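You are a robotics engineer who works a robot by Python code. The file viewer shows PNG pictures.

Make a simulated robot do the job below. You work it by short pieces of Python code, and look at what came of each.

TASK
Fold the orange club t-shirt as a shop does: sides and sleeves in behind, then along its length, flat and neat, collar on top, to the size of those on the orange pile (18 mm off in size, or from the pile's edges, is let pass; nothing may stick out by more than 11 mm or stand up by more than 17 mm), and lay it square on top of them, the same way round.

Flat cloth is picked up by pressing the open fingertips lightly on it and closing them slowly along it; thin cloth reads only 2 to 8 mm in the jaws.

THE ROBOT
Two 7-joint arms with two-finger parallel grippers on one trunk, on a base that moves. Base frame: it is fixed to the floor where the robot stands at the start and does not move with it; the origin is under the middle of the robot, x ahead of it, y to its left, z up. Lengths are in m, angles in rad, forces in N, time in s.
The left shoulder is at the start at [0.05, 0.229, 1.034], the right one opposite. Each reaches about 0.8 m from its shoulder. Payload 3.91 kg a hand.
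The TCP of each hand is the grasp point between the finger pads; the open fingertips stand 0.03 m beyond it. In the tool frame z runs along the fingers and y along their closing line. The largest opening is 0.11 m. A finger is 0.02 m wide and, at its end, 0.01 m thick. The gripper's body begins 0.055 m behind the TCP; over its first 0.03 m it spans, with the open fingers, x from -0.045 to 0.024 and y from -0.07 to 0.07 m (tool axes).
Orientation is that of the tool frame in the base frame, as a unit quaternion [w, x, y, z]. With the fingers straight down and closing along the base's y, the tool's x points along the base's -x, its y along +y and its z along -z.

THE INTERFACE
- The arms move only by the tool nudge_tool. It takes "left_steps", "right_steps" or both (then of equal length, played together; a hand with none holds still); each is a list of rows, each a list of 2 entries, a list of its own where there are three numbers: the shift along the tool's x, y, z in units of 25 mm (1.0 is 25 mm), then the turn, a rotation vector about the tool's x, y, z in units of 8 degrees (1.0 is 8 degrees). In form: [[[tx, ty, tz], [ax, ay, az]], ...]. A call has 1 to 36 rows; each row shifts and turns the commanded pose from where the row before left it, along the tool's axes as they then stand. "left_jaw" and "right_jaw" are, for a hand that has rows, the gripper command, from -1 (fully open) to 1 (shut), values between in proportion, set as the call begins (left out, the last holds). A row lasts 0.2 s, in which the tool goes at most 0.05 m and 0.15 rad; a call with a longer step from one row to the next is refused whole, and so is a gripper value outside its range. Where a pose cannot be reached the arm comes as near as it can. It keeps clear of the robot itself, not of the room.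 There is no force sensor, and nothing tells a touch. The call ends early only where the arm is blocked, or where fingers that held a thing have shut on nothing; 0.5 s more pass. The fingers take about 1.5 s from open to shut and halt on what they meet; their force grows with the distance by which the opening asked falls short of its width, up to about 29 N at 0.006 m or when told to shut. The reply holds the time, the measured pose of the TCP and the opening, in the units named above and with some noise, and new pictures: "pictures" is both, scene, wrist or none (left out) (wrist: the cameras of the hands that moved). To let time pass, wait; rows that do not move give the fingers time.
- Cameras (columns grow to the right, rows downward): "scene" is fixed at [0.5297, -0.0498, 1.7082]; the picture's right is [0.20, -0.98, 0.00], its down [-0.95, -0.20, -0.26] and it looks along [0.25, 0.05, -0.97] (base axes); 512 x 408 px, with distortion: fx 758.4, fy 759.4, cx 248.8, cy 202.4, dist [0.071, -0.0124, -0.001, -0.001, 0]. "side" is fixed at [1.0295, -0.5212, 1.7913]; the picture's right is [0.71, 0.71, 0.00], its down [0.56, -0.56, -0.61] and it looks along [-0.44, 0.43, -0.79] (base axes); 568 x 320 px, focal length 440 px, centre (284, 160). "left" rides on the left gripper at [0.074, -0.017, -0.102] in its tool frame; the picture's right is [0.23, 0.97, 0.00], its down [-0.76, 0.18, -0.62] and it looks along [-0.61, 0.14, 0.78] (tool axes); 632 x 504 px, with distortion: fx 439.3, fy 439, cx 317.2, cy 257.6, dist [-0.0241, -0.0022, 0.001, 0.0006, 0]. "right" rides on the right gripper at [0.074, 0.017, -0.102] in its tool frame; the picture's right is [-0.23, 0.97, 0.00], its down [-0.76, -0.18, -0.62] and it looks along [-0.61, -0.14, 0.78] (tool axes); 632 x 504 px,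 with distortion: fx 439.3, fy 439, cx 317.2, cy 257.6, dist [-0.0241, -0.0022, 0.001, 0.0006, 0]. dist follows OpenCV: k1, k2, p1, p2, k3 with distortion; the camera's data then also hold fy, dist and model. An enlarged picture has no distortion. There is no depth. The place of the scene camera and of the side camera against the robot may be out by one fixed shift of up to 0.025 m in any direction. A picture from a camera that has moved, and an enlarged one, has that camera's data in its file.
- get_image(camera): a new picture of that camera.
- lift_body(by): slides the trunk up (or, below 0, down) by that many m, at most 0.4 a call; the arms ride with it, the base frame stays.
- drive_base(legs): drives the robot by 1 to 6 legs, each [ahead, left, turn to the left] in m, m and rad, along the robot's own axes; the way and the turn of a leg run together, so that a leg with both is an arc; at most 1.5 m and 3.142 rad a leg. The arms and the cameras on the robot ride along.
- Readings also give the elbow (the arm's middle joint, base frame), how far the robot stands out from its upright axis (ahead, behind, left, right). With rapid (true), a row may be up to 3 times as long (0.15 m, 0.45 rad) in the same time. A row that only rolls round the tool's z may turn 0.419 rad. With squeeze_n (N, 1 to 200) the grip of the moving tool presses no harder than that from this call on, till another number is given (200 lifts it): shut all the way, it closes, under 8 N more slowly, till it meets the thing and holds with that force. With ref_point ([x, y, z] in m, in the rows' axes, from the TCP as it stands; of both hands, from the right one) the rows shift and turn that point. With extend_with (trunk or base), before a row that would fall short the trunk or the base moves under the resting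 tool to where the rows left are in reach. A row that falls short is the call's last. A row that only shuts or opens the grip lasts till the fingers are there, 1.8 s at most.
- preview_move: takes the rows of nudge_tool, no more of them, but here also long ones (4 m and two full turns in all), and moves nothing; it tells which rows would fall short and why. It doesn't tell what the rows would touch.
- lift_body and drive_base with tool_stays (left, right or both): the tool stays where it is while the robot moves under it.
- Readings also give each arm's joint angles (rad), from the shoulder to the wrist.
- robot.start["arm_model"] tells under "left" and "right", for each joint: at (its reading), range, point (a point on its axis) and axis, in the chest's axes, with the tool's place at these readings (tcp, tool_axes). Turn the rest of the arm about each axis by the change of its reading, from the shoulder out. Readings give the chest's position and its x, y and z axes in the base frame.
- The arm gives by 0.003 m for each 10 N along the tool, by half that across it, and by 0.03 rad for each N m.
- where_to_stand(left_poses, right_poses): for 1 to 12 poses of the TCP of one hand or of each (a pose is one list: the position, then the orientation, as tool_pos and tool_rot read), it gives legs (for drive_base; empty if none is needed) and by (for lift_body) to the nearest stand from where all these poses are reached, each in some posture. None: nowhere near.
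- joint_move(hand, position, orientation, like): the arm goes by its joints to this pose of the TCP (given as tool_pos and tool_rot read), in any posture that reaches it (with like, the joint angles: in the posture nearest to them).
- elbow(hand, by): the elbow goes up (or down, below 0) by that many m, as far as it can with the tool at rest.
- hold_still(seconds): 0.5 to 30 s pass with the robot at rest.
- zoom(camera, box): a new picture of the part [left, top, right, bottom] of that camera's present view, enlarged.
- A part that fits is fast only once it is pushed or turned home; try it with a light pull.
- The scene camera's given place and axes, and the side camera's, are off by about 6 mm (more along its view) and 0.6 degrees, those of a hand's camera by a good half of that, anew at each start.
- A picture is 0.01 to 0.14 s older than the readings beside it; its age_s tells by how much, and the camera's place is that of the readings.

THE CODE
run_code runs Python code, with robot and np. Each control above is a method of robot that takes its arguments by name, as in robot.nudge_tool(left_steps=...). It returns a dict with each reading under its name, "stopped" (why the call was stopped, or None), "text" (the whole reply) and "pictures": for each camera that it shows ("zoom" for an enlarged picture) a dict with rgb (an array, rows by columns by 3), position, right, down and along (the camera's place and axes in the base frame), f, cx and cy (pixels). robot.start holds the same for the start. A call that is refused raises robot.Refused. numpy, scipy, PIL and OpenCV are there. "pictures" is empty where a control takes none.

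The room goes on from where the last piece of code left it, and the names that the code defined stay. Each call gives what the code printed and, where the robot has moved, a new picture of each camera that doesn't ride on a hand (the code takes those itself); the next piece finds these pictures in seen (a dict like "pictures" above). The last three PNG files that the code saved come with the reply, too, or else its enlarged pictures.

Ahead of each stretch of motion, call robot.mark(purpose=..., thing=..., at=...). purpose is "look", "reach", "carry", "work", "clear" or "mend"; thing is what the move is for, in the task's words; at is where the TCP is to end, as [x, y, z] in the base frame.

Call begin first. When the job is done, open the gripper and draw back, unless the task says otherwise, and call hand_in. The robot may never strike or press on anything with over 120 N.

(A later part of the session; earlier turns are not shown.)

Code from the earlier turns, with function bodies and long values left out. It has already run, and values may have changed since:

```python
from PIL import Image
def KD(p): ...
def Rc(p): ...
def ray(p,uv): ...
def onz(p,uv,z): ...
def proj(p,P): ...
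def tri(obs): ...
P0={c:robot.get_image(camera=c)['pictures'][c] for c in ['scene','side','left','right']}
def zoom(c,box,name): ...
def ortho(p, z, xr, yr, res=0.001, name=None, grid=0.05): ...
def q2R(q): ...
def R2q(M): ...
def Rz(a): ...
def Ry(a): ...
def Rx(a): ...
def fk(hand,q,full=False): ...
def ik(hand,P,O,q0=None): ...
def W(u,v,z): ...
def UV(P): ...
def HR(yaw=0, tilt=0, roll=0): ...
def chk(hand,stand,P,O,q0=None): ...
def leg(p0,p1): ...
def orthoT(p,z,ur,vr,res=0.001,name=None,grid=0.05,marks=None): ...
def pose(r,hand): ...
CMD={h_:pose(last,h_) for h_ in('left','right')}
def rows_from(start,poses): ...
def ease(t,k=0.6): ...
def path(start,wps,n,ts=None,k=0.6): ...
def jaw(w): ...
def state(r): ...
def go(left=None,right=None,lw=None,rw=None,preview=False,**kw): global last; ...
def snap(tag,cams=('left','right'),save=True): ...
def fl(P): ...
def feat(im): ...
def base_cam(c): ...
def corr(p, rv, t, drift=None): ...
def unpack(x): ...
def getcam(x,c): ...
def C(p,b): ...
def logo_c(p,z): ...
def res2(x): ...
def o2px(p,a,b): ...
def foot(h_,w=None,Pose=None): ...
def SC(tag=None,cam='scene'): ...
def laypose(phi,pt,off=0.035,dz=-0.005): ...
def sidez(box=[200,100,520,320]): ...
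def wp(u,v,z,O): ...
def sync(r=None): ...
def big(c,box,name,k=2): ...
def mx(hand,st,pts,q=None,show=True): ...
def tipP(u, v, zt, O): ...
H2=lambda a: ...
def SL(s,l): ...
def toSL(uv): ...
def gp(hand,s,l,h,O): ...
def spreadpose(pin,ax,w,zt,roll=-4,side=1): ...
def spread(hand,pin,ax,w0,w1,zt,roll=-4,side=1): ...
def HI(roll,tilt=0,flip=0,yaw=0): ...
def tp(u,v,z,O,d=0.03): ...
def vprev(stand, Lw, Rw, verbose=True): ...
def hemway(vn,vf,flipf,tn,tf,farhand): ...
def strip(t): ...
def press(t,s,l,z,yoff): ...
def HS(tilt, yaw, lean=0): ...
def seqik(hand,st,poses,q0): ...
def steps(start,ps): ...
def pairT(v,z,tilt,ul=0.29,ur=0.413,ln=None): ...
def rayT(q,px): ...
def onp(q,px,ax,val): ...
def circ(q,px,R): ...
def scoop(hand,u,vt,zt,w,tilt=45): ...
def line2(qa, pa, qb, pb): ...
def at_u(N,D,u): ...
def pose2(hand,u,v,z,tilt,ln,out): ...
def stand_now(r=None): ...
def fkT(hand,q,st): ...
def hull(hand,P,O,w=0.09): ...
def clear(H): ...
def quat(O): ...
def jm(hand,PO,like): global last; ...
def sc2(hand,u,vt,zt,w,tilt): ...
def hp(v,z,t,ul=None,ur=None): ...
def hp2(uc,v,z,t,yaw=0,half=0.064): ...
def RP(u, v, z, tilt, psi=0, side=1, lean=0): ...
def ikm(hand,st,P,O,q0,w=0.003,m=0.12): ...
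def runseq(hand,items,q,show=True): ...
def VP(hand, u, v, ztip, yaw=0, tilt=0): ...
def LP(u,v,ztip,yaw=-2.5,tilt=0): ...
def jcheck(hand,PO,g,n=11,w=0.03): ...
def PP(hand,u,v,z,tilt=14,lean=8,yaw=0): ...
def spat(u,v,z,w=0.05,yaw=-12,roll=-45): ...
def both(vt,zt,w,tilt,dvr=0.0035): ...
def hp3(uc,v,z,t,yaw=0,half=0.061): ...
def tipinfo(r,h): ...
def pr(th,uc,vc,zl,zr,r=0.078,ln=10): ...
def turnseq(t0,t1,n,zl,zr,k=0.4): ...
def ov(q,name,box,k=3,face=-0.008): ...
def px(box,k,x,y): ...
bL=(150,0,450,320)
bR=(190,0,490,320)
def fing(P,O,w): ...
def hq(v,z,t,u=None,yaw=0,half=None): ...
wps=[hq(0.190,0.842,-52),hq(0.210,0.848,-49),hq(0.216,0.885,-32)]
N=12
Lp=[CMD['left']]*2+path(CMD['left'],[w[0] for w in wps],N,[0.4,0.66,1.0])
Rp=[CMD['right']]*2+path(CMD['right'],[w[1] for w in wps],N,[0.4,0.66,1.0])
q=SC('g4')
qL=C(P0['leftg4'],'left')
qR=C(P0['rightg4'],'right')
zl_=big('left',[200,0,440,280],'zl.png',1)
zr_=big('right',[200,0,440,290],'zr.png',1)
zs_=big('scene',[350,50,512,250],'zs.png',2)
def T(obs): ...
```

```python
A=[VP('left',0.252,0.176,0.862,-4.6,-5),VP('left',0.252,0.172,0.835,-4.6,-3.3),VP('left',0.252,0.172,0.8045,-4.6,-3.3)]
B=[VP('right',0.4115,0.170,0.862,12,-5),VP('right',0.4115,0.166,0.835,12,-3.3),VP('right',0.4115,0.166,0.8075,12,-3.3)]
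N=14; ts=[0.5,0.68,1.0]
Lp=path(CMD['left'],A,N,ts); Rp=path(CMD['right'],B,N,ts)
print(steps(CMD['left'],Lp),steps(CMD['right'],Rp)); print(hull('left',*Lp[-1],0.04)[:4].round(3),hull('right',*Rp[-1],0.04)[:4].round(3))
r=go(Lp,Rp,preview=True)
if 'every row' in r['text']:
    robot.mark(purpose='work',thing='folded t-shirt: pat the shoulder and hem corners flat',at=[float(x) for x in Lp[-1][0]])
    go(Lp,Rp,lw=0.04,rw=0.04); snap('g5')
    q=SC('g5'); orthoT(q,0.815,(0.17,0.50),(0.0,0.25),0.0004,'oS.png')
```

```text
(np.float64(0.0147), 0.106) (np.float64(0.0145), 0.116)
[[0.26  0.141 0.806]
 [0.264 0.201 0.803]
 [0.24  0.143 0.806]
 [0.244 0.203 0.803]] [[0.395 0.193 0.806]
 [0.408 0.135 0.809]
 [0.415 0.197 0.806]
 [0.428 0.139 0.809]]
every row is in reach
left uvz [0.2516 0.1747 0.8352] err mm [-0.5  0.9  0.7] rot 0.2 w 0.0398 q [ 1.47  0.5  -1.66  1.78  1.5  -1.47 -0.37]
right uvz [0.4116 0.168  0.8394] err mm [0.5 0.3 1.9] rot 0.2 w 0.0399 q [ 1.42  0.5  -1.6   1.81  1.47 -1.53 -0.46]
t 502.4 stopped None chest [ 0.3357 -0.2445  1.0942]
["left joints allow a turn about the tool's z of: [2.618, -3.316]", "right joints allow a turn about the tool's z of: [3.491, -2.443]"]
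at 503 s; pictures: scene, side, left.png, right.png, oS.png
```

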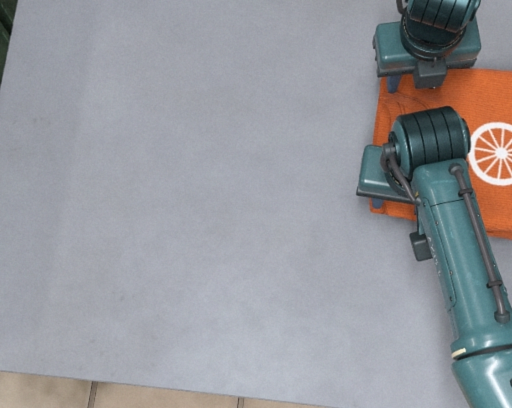

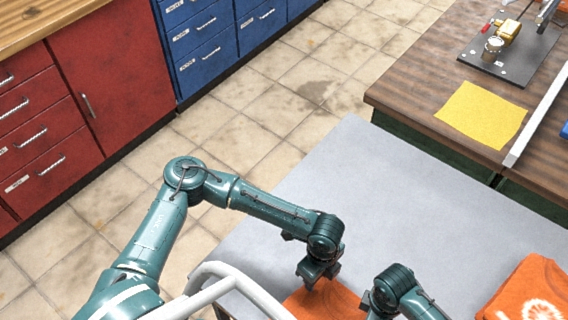

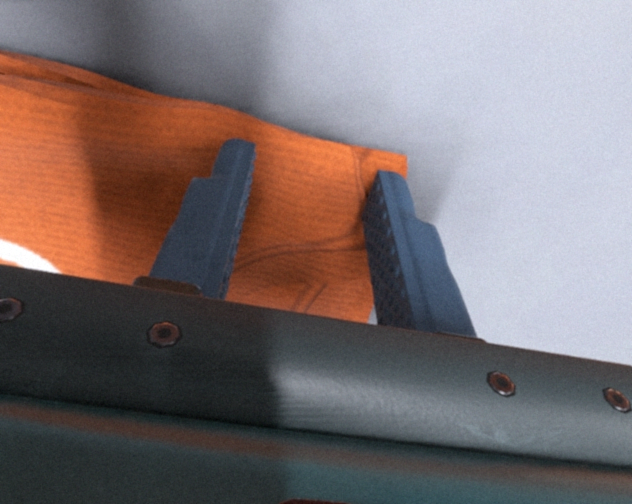

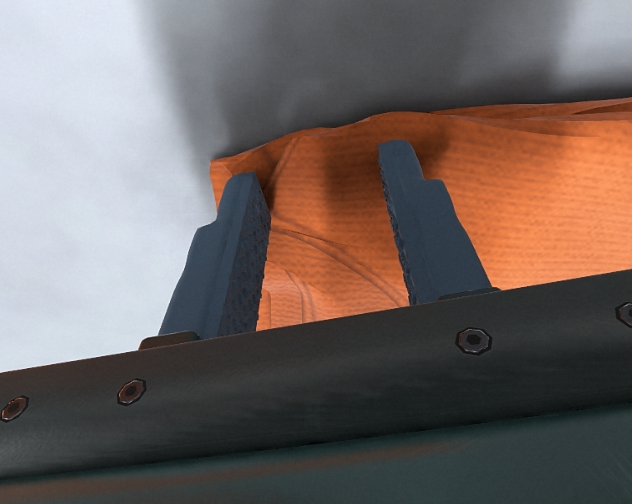

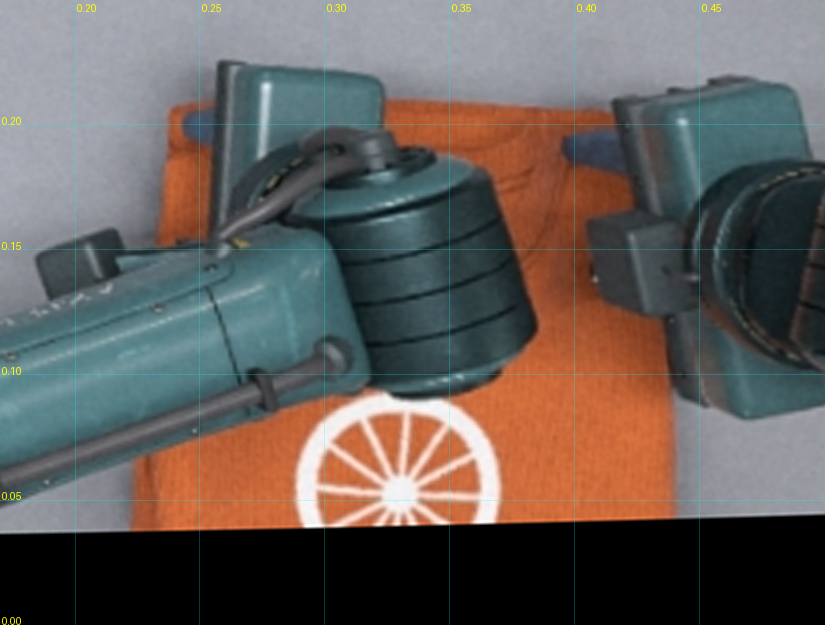

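```python
uc=0.329
A=[VP('left',0.252,0.172,0.84,-4,0),hp2(uc,0.185,0.885,28,0,0.072)[0],hp2(uc,0.211,0.895,66,0,0.066)[0]]
B=[VP('right',0.4115,0.166,0.843,10,0),hp2(uc,0.183,0.885,28,0,0.072)[1],hp2(uc,0.211,0.895,66,0,0.066)[1]]
N=14; ts=[0.2,0.58,1.0]
Lp=path(CMD['left'],A,N,ts,k=0.4); Rp=path(CMD['right'],B,N,ts,k=0.4)
print(steps(CMD['left'],Lp),steps(CMD['right'],Rp))
r=go(Lp,Rp,preview=True)
if 'every row' in r['text'] and max(steps(CMD['left'],Lp)[1],steps(CMD['right'],Rp)[1])<0.15:
    robot.mark(purpose='reach',thing='fold end of the folded t-shirt at the table edge',at=[float(x) for x in sc2('left',uc-0.066,-0.0135,0.8035,0.072,95)[0]])
    go(Lp,Rp); snap('g6',save=False)
    q=SC('g6')
    r=robot.drive_base(legs=[[-0.222,0,0]]); last=r; sync(); state(r)
    snap('h0')
    q=SC('h0'); orthoT(q,0.815,(0.17,0.50),(0.0,0.25),0.0004,'oS.png')
```

```text
(np.float64(0.0118), 0.134) (np.float64(0.011), 0.134)
every row is in reach
left uvz [0.2555 0.1845 0.9065] err mm [ 0.2 -0.  -0.3] rot 0.2 w 0.0398 q [ 1.31  0.74 -1.8   2.39 -0.04 -1.37  0.17]
right uvz [0.4027 0.1845 0.9068] err mm [-0.1 -0.   0. ] rot 0.3 w 0.0399 q [ 1.27  0.71 -1.76  2.38 -0.04 -1.41  0.15]
t 506.1 stopped None chest [ 0.3356 -0.244   1.0944]
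["left joints allow a turn about the tool's z of: [4.014, -4.189]", "right joints allow a turn about the tool's z of: [4.189, -4.014]"]
left uvz [ 0.2576 -0.043   0.9069] err mm [0. 0. 0.] rot 0.0 w 0.0398 q [ 1.31  0.74 -1.8   2.39 -0.04 -1.37  0.17]
right uvz [ 0.4052 -0.0445  0.9066] err mm [0. 0. 0.] rot 0.0 w 0.0399 q [ 1.27  0.71 -1.76  2.38 -0.05 -1.41  0.15]
t 508.1 stopped None chest [ 0.3369 -0.4724  1.0944]
at 508 s; pictures: scene, side, left.png, right.png, oS.png
```

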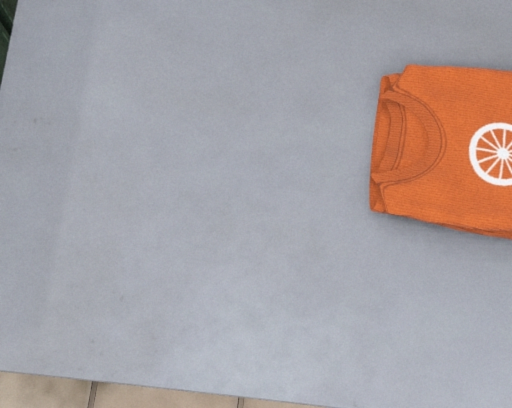

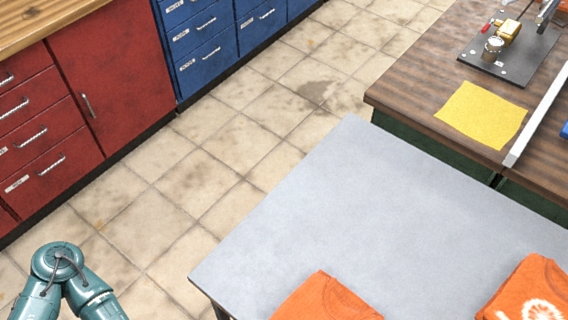

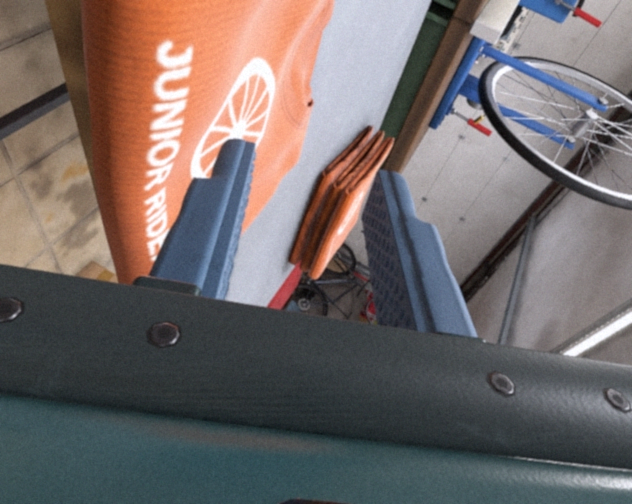

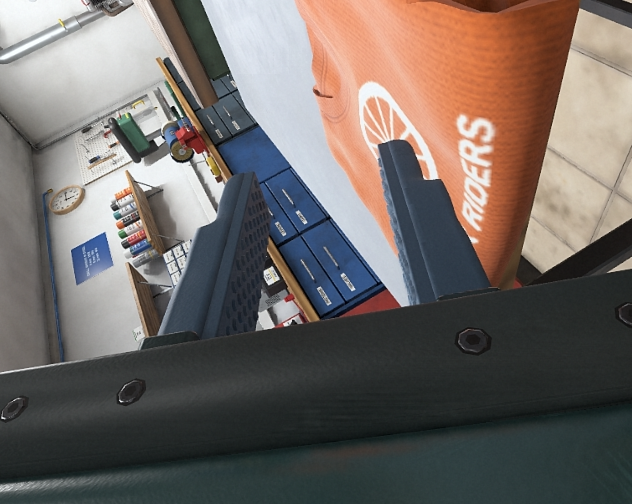

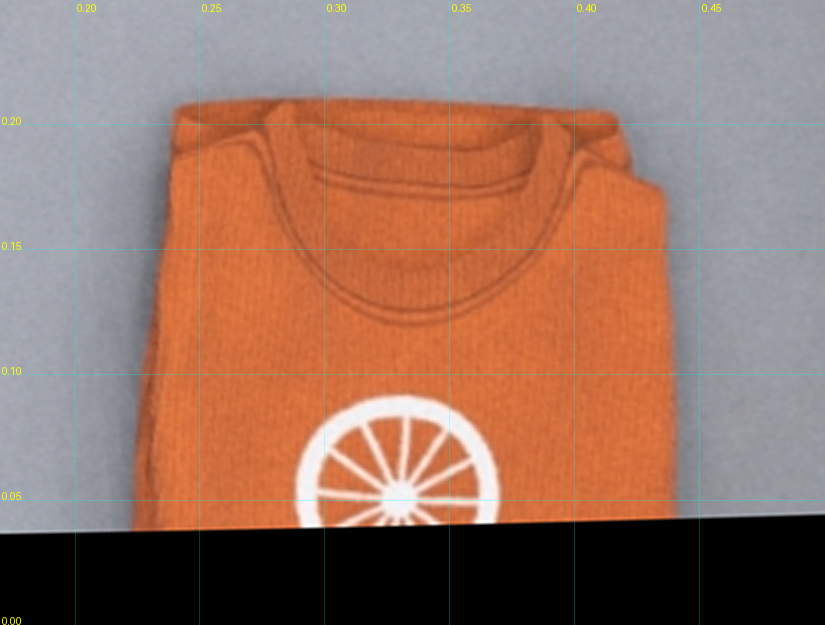

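```python
qL=C(P0['lefth0'],'left'); qR=C(P0['righth0'],'right')
print(UV(qL['position']).round(3),UV(qR['position']).round(3))
orthoT(qL,0.80,(0.18,0.50),(-0.10,0.10),0.0005,'oL.png'); orthoT(qR,0.80,(0.18,0.50),(-0.10,0.10),0.0005,'oR.png')
print('R of RIDERS',T([(qL,(163,183)),(qR,(473,215))]))
for p in ((80,5),(95,150),(117,280)): print('L',[onp(qL,p,2,z).round(3) for z in(0.785,0.80)])
for p in ((578,10),(548,150),(515,283)): print('R',[onp(qR,p,2,z).round(3) for z in(0.785,0.80)])
```

```text
[ 0.161 -0.123  0.927] [ 0.503 -0.123  0.925]
R of RIDERS (array([ 0.3195, -0.0101,  0.8227]), [0.0018, 0.0018])
L [array([ 0.255, -0.003,  0.785]), array([ 0.245, -0.015,  0.8  ])]
L [array([ 0.321, -0.01 ,  0.785]), array([ 0.304, -0.022,  0.8  ])]
L [array([ 0.431, -0.017,  0.785]), array([ 0.402, -0.028,  0.8  ])]
R [array([ 0.41 , -0.016,  0.785]), array([ 0.42 , -0.027,  0.8  ])]
R [array([ 0.345, -0.017,  0.785]), array([ 0.362, -0.029,  0.8  ])]
R [array([ 0.226, -0.018,  0.785]), array([ 0.256, -0.029,  0.8  ])]
at 508 s; pictures: oL.png, oR.png
```

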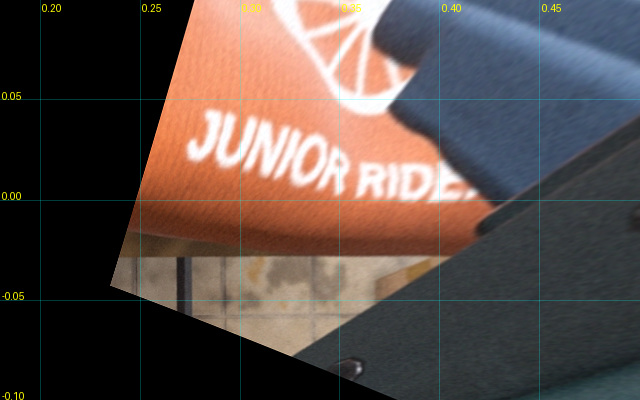

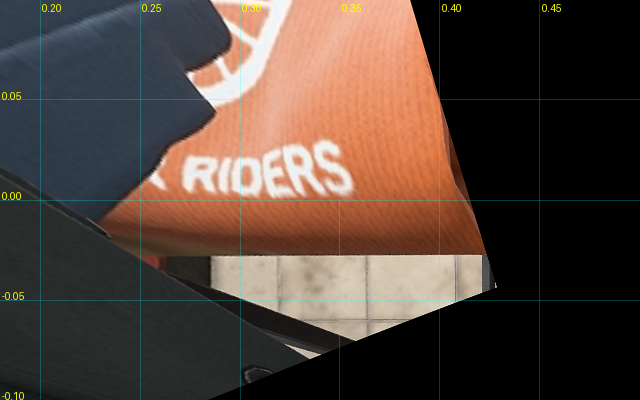

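```python
UL,UR=0.260,0.396
wq=0.066
wps=[both(-0.058,0.848,wq,80,0),both(-0.060,0.790,wq,98,0),both(-0.030,0.778,wq,104,0)]
N=12; ts=[0.3,0.70,1.0]
Lp=path(CMD['left'],[w[0] for w in wps],N,ts); Rp=path(CMD['right'],[w[1] for w in wps],N,ts)
print(steps(CMD['left'],Lp),steps(CMD['right'],Rp))
print([fing(*p,wq) for p in Lp])
r=go(Lp,Rp,preview=True)
if 'every row' in r['text']:
    go(Lp,Rp,lw=wq,rw=wq); snap('h1',save=False)
    qL=C(P0['lefth1'],'left'); qR=C(P0['righth1'],'right')
    ov(qL,'a.png',(150,0,450,320)); ov(qR,'b.png',(190,0,490,320))
```

```text
(np.float64(0.0224), 0.087) (np.float64(0.0224), 0.087)
[(np.float64(-0.0332), np.float64(0.854)), (np.float64(-0.041), np.float64(0.851)), (np.float64(-0.0492), np.float64(0.846)), (np.float64(-0.055), np.float64(0.839)), (np.float64(-0.0572), np.float64(0.827)), (np.float64(-0.0586), np.float64(0.808)), (np.float64(-0.058), np.float64(0.789)), (np.float64(-0.0557), np.float64(0.779)), (np.float64(-0.0498), np.float64(0.773)), (np.float64(-0.0406), np.float64(0.769)), (np.float64(-0.0317), np.float64(0.768)), (np.float64(-0.0251), np.float64(0.768))]
every row is in reach
left uvz [ 0.2524 -0.0664  0.8036] err mm [ 0.2 -0.3  0.6] rot 0.1 w 0.0658 q [ 0.9   0.59 -2.07  1.88 -1.21 -1.57  0.46]
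right uvz [ 0.4036 -0.0668  0.803 ] err mm [-0.2 -0.7 -0.5] rot 0.2 w 0.0659 q [ 0.89  0.54 -2.06  1.87 -1.18 -1.6   0.43]
t 510.8 stopped None chest [ 0.3369 -0.4729  1.0943]
["left joints allow a turn about the tool's z of: [3.665, -2.618]", "right joints allow a turn about the tool's z of: [2.618, -3.665]"]
at 511 s; pictures: scene, side, a.png, b.png
```

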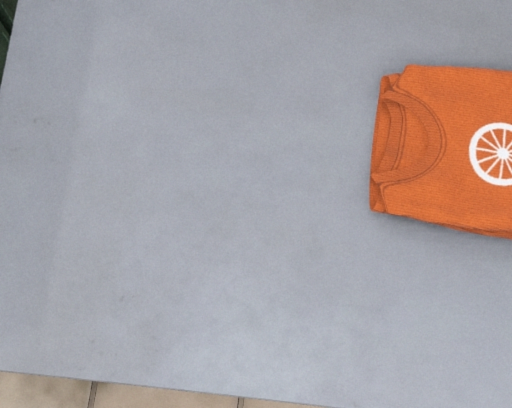

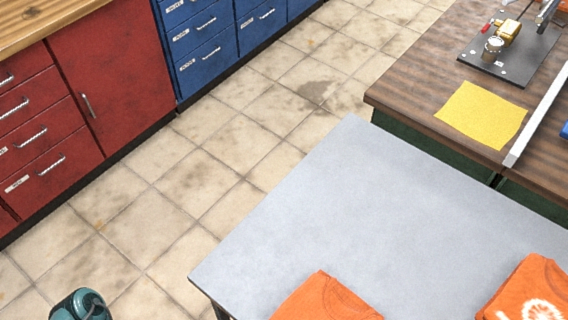

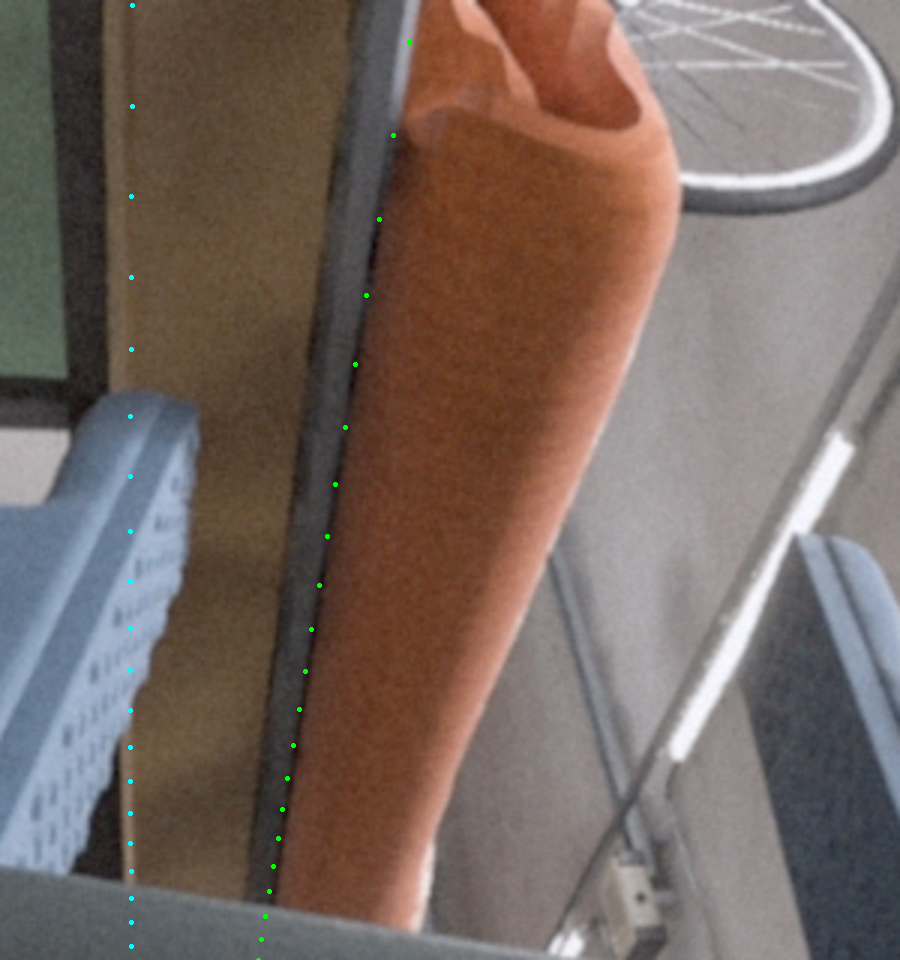

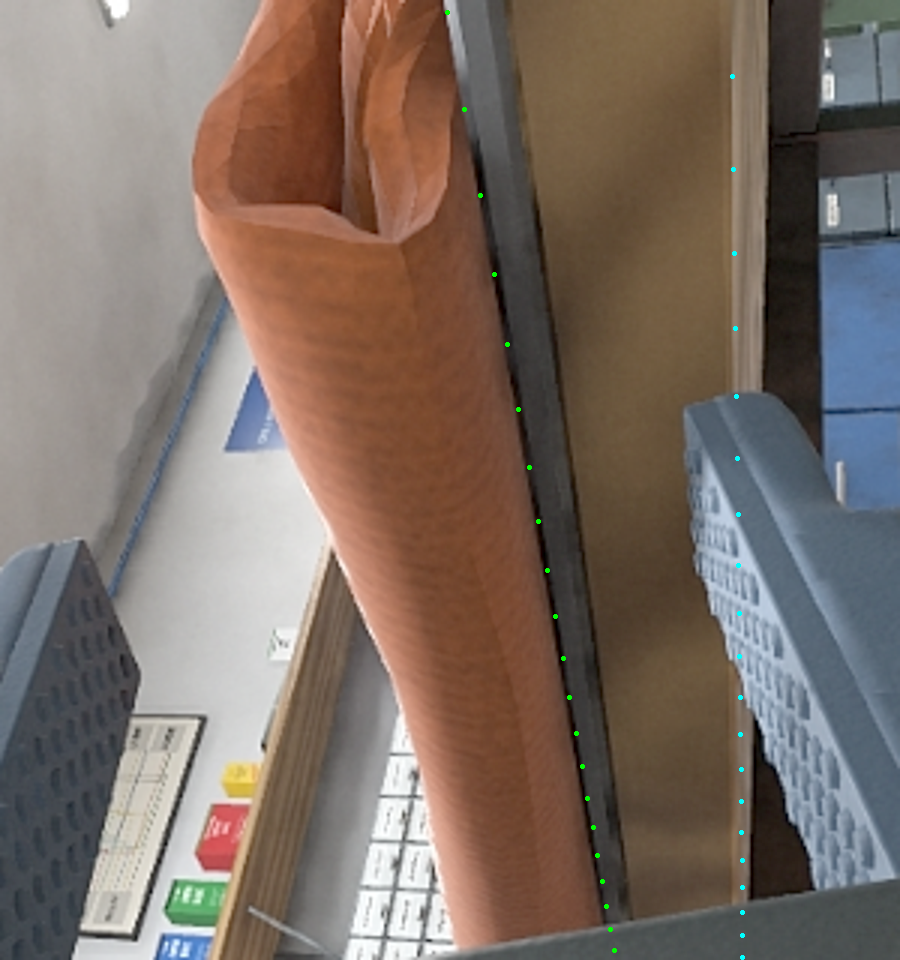

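```python
for nm,q,p,us in (('L end',qL,px(bL,3,570,140),(0.216,0.222,0.228)),('L top',qL,px(bL,3,665,140),(0.216,0.222,0.228)),('L bottom',qL,px(bL,3,450,108),(0.216,0.222,0.228)),
                  ('R end low',qR,px(bR,3,392,240),(0.428,0.434,0.44)),('R end high',qR,px(bR,3,212,210),(0.428,0.434,0.44))):
    print(nm,[onp(q,p,0,u).round(3) for u in us])
# right corner seen in the previous view too
qR0=C(P0['righth0'],'right')
print(T([(qR,px(bR,3,212,210)),(qR0,(490,12))]), T([(qR,px(bR,3,392,240)),(qR0,(560,3))]))
Image.fromarray(P0['righth0']['rgb'][0:120,400:632]).resize((928,480),Image.BICUBIC).save('c.png')
```

```text
L end [array([ 0.216, -0.031,  0.811]), array([ 0.222, -0.019,  0.815]), array([ 0.228, -0.008,  0.819])]
L top [array([ 0.216, -0.029,  0.821]), array([ 0.222, -0.017,  0.826]), array([ 0.228, -0.006,  0.831])]
L bottom [array([ 0.216, -0.028,  0.8  ]), array([ 0.222, -0.016,  0.803]), array([ 0.228, -0.005,  0.806])]
R end low [array([ 0.428, -0.027,  0.805]), array([ 0.434, -0.037,  0.802]), array([ 0.44 , -0.046,  0.799])]
R end high [array([ 0.428, -0.018,  0.827]), array([ 0.434, -0.028,  0.822]), array([ 0.44 , -0.039,  0.817])]
(array([ 0.4273, -0.0174,  0.827 ]), [0.0001, 0.0001]) (array([ 0.4249, -0.0244,  0.8062]), [0.0011, 0.0011])
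at 511 s; pictures: c.png
```

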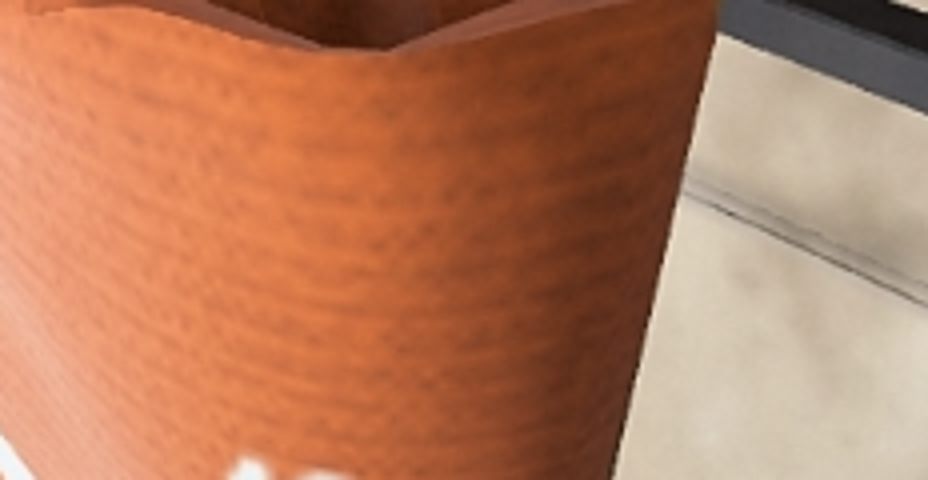

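```python
def upb(vu,zu,w,t):
    a=np.radians(t); return both(vu-w*np.cos(a),zu-w*np.sin(a),w,t,0.0)
wps=[upb(-0.018,0.843,wq,82),upb(0.006,0.832,wq,66),upb(0.018,0.8050,wq,65)]
N=11; ts=[0.33,0.62,1.0]
Lp=path(CMD['left'],[w[0] for w in wps],N,ts); Rp=path(CMD['right'],[w[1] for w in wps],N,ts)
print(steps(CMD['left'],Lp),steps(CMD['right'],Rp))
def lowf(P,O,w):
    pts=np.array([UV(P+O@np.array([x,s*(w/2+t),0.03])) for x in(-.01,.01) for s in(-1,1) for t in(0,0.01)])
    lo=pts[np.argsort(pts[:,2])[:4]]; return float(lo[:,1].max().round(3)),float(lo[:,2].max().round(3))
print([lowf(*p,wq) for p in Lp])
r=go(Lp,Rp,preview=True)
if 'every row' in r['text'] and steps(CMD['left'],Lp)[1]<0.15:
    robot.mark(purpose='work',thing='folded t-shirt: draw its fold a little farther over the table edge',at=[float(x) for x in upb(0.002,0.805,wq,65)[0][0]])
    go(Lp,Rp); snap('h2')
```

```text
(np.float64(0.008), 0.126) (np.float64(0.008), 0.126)
[(-0.025, 0.779), (-0.025, 0.78), (-0.026, 0.779), (-0.025, 0.778), (-0.022, 0.776), (-0.019, 0.774), (-0.016, 0.772), (-0.012, 0.766), (-0.01, 0.758), (-0.008, 0.751), (-0.008, 0.746)]
every row is in reach
left uvz [ 0.2522 -0.0229  0.7897] err mm [-0.  -0.7  2.4] rot 0.8 w 0.0666 q [ 1.08  0.7  -1.89  2.09 -0.36 -1.18  0.31]
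right uvz [ 0.4031 -0.0231  0.7918] err mm [-0.7 -0.9  4. ] rot 1.1 w 0.0672 q [ 1.07  0.65 -1.88  2.07 -0.34 -1.23  0.3 ]
t 513.5 stopped None chest [ 0.3368 -0.4738  1.0945]
["left joints allow a turn about the tool's z of: [3.84, -4.189]", "right joints allow a turn about the tool's z of: [4.189, -3.84]"]
at 515 s; pictures: scene, side, left.png, right.png
```

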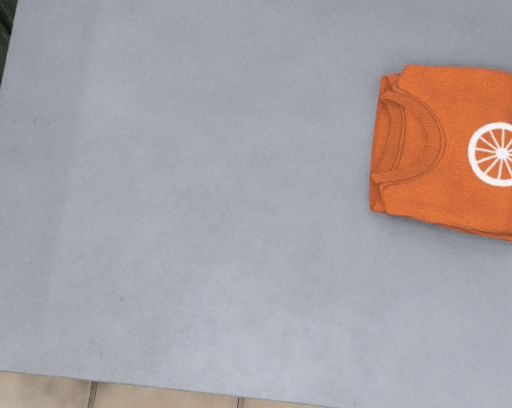

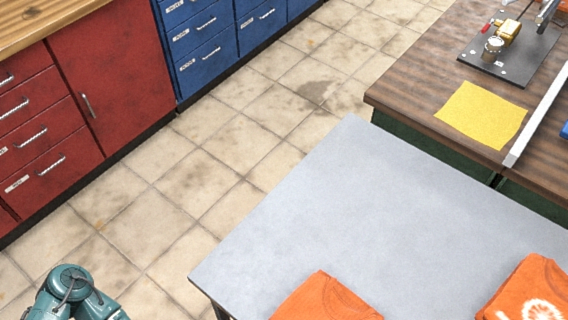

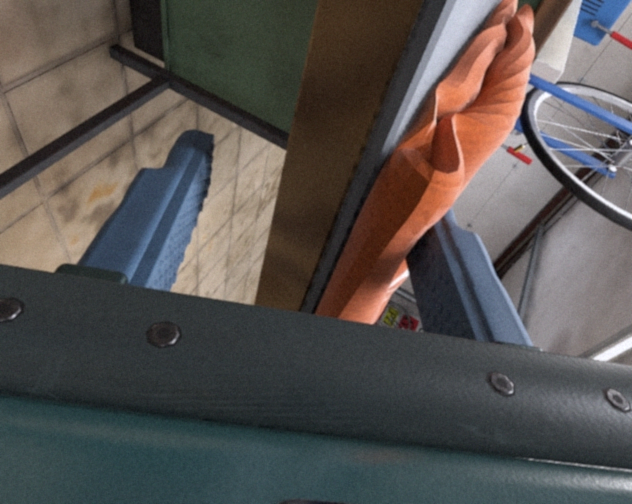

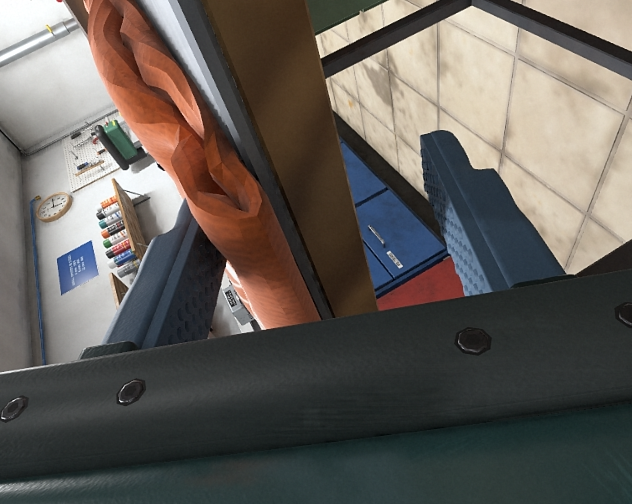

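```python
def upb2(vu,zl_,zr_,w,t): return upb(vu,zl_,w,t)[0],upb(vu,zr_,w,t)[1]
e=upb2(0.001,0.8062,0.8072,wq,65)
Lp=path(CMD['left'],[e[0]],5); Rp=path(CMD['right'],[e[1]],5)
wps=[upb2(0.000,0.826,0.826,wq,67),both(-0.023,0.778,wq,84,0),both(-0.018,0.788,wq,102,0)]
N=9; ts=[0.3,0.65,1.0]
Lp+=path(e[0],[w[0] for w in wps],N,ts,k=0.4); Rp+=path(e[1],[w[1] for w in wps],N,ts,k=0.4)
print(steps(CMD['left'],Lp),[lowf(*p,wq) for p in Lp])
if steps(CMD['left'],Lp)[1]<0.15:
    go(Lp,Rp); snap('h3',save=False)
    qL=C(P0['lefth3'],'left'); qR=C(P0['righth3'],'right')
    ov(qL,'a.png',(150,0,450,320)); ov(qR,'b.png',(190,0,490,320))
    q=SC('h3'); orthoT(q,0.815,(0.17,0.50),(0.0,0.25),0.0004,'oS.png')
```

```text
(np.float64(0.0068), 0.115) [(-0.01, 0.746), (-0.014, 0.747), (-0.018, 0.747), (-0.022, 0.747), (-0.025, 0.747), (-0.024, 0.754), (-0.024, 0.761), (-0.023, 0.766), (-0.021, 0.771), (-0.021, 0.776), (-0.02, 0.779), (-0.018, 0.783), (-0.015, 0.786), (-0.013, 0.789)]
left uvz [ 0.2513 -0.0527  0.8138] err mm [-0.9  0.5 -0.5] rot 0.1 w 0.0658 q [ 0.92  0.62 -2.03  1.92 -1.16 -1.51  0.45]
right uvz [ 0.4038 -0.0528  0.8145] err mm [ 0.   0.5 -0.3] rot 0.2 w 0.0659 q [ 0.91  0.56 -2.02  1.9  -1.13 -1.54  0.41]
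t 520.9 stopped None chest [ 0.3369 -0.4728  1.0942]
["left joints allow a turn about the tool's z of: [3.665, -2.618]", "right joints allow a turn about the tool's z of: [2.618, -3.665]"]
at 521 s; pictures: scene, side, a.png, b.png, oS.png
```

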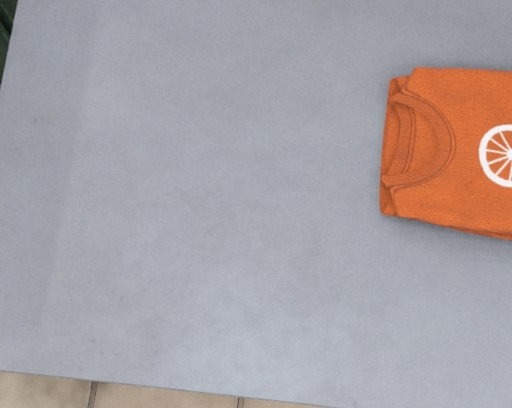

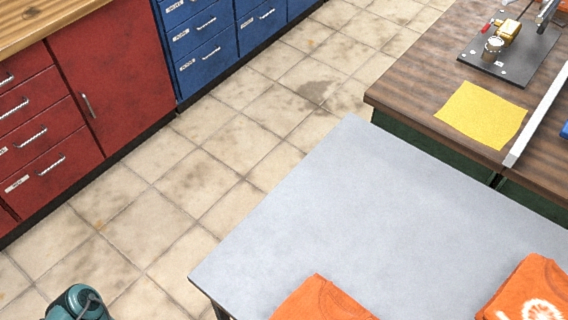

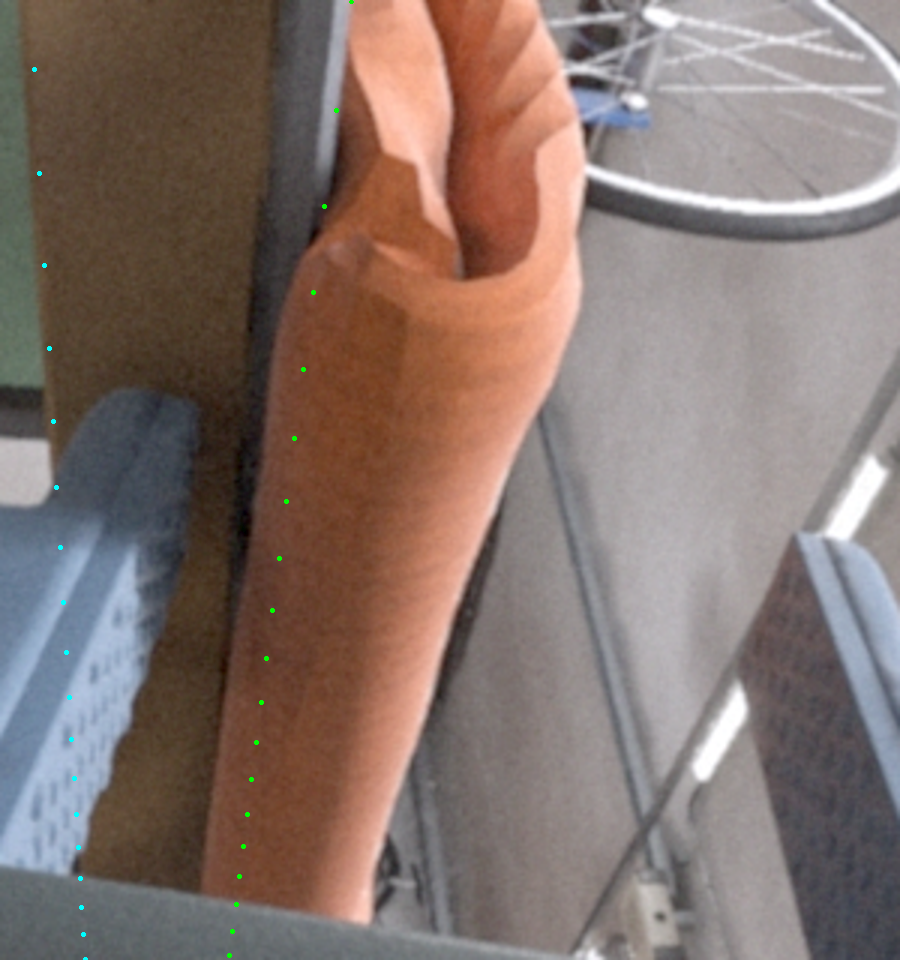

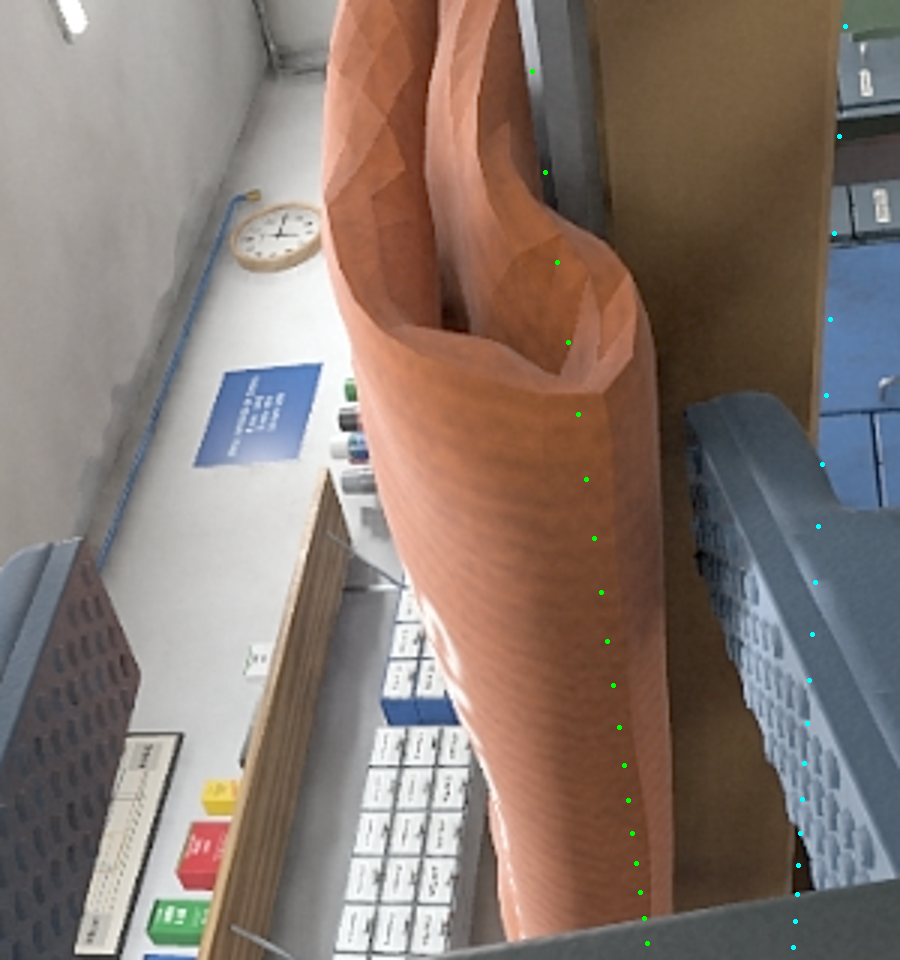

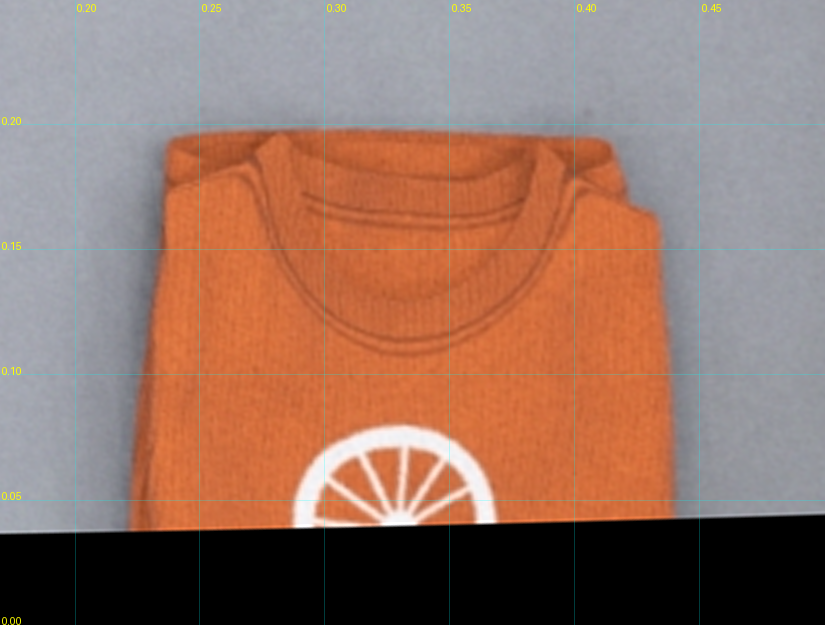

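```python
seq=[(-0.017,0.796,0.060,105),(-0.0165,0.801,0.047,106),(-0.016,0.802,0.033,106),(-0.016,0.8025,0.019,106),(-0.016,0.803,0.010,105),(-0.016,0.803,0.008,104),(-0.016,0.803,0.008,104)]
ps=[both(v,z,w,t,0.0) for v,z,w,t in seq]
print([lowf(*p[0],s[2]) for p,s in zip(ps,seq)])
robot.mark(purpose='reach',thing='fold of the folded t-shirt: grip near both corners',at=[float(x) for x in ps[-1][0][0]])
go([p[0] for p in ps],[p[1] for p in ps],lw=0,rw=0); snap('h4')
q=SC('h4'); orthoT(q,0.815,(0.17,0.50),(0.0,0.25),0.0004,'oS.png')
```

```text
[(-0.012, 0.797), (-0.011, 0.802), (-0.011, 0.803), (-0.011, 0.803), (-0.011, 0.804), (-0.011, 0.804), (-0.011, 0.804)]
left uvz [ 0.2524 -0.0444  0.7999] err mm [0.2 0.7 0. ] rot 0.4 w 0.0074 q [ 0.9   0.58 -2.04  1.82 -1.19 -1.52  0.5 ]
right uvz [ 0.4035 -0.0449  0.8007] err mm [-0.2  0.2  0.3] rot 0.1 w 0.0075 q [ 0.9   0.53 -2.03  1.81 -1.16 -1.54  0.47]
t 522.5 stopped None chest [ 0.3369 -0.4729  1.0942]
["left joints allow a turn about the tool's z of: [3.665, -2.443]", "right joints allow a turn about the tool's z of: [2.618, -3.665]"]
at 525 s; pictures: scene, side, left.png, right.png, oS.png
```

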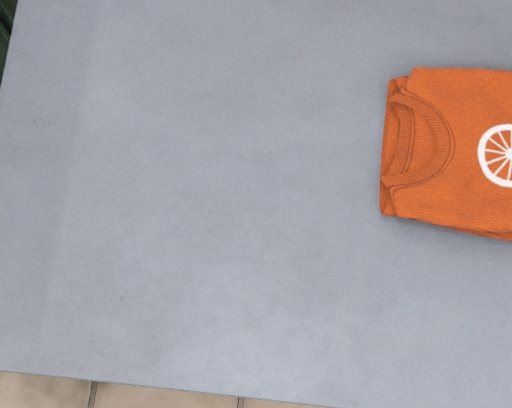

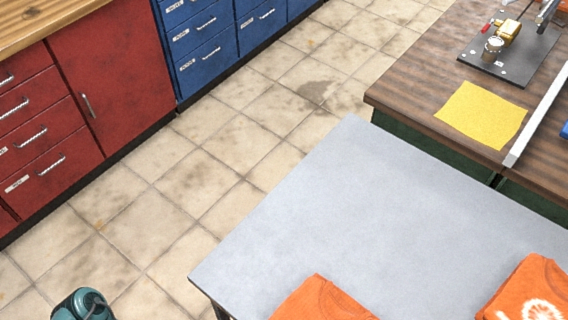

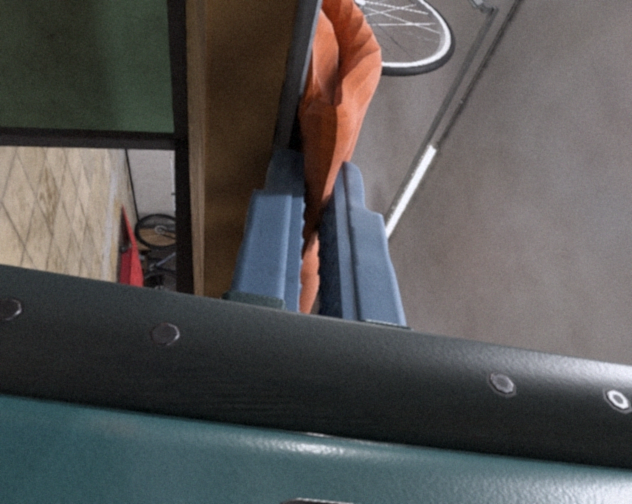

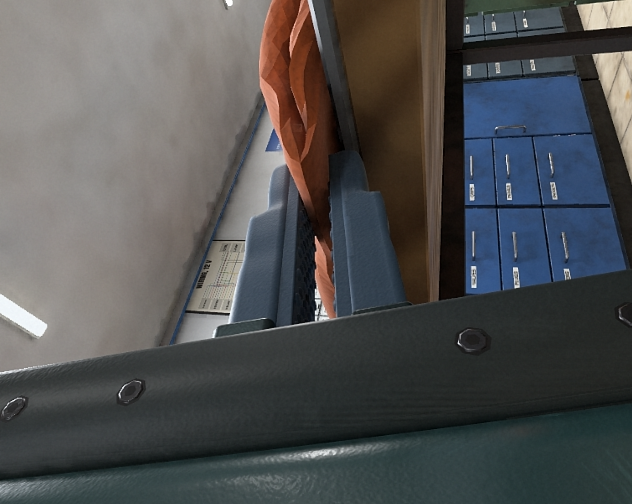

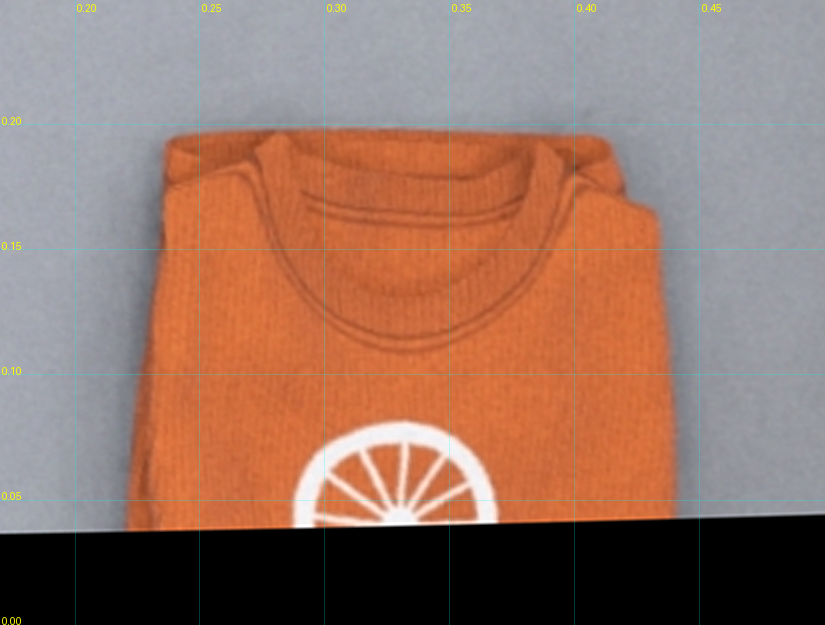

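```python
uc=0.328; H=0.0688
def hq(v,z,t,u=None,yaw=0,half=None):
    a=hp2(uc if u is None else u,v,z,t,yaw,H if half is None else half); return a[0],(a[1][0]+np.array([0,0,0.0005]),a[1][1])
wps=[hq(-0.021,0.850,92),hq(0.012,0.925,70),hq(0.072,1.000,54),hq(0.122,1.065,47),hq(0.140,1.122,46)]
N=24
Lp=path(CMD['left'],[w[0] for w in wps],N); Rp=path(CMD['right'],[w[1] for w in wps],N)
print(steps(CMD['left'],Lp))
r=go(Lp,Rp,preview=True)
if 'every row' in r['text']:
    robot.mark(purpose='carry',thing='folded orange t-shirt, onto the orange pile',at=[float(x) for x in hq(0.325,0.876,80,0.677,-6.5)[0][0]])
    go(Lp,Rp); snap('i0'); SC('i0'); SC('i0','side')
    big('scene',[330,0,512,260],'z1.png',2)
```

```text
(np.float64(0.022), 0.073)
every row is in reach
left uvz [0.2511 0.1193 1.1421] err mm [-0.4  0.1 -0. ] rot 0.2 w 0.0068 q [ 1.86  0.56 -1.4   1.59  1.28 -1.24 -0.59]
right uvz [0.4039 0.1196 1.1427] err mm [-0.7  0.4  0.1] rot 0.3 w 0.007 q [ 1.8   0.51 -1.33  1.57  1.22 -1.3  -0.58]
t 529.9 stopped None chest [ 0.3369 -0.4726  1.0941]
["left joints allow a turn about the tool's z of: [2.443, -4.538]", "right joints allow a turn about the tool's z of: [4.538, -2.443]"]
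at 531 s; pictures: scene, side, left.png, right.png, z1.png
```

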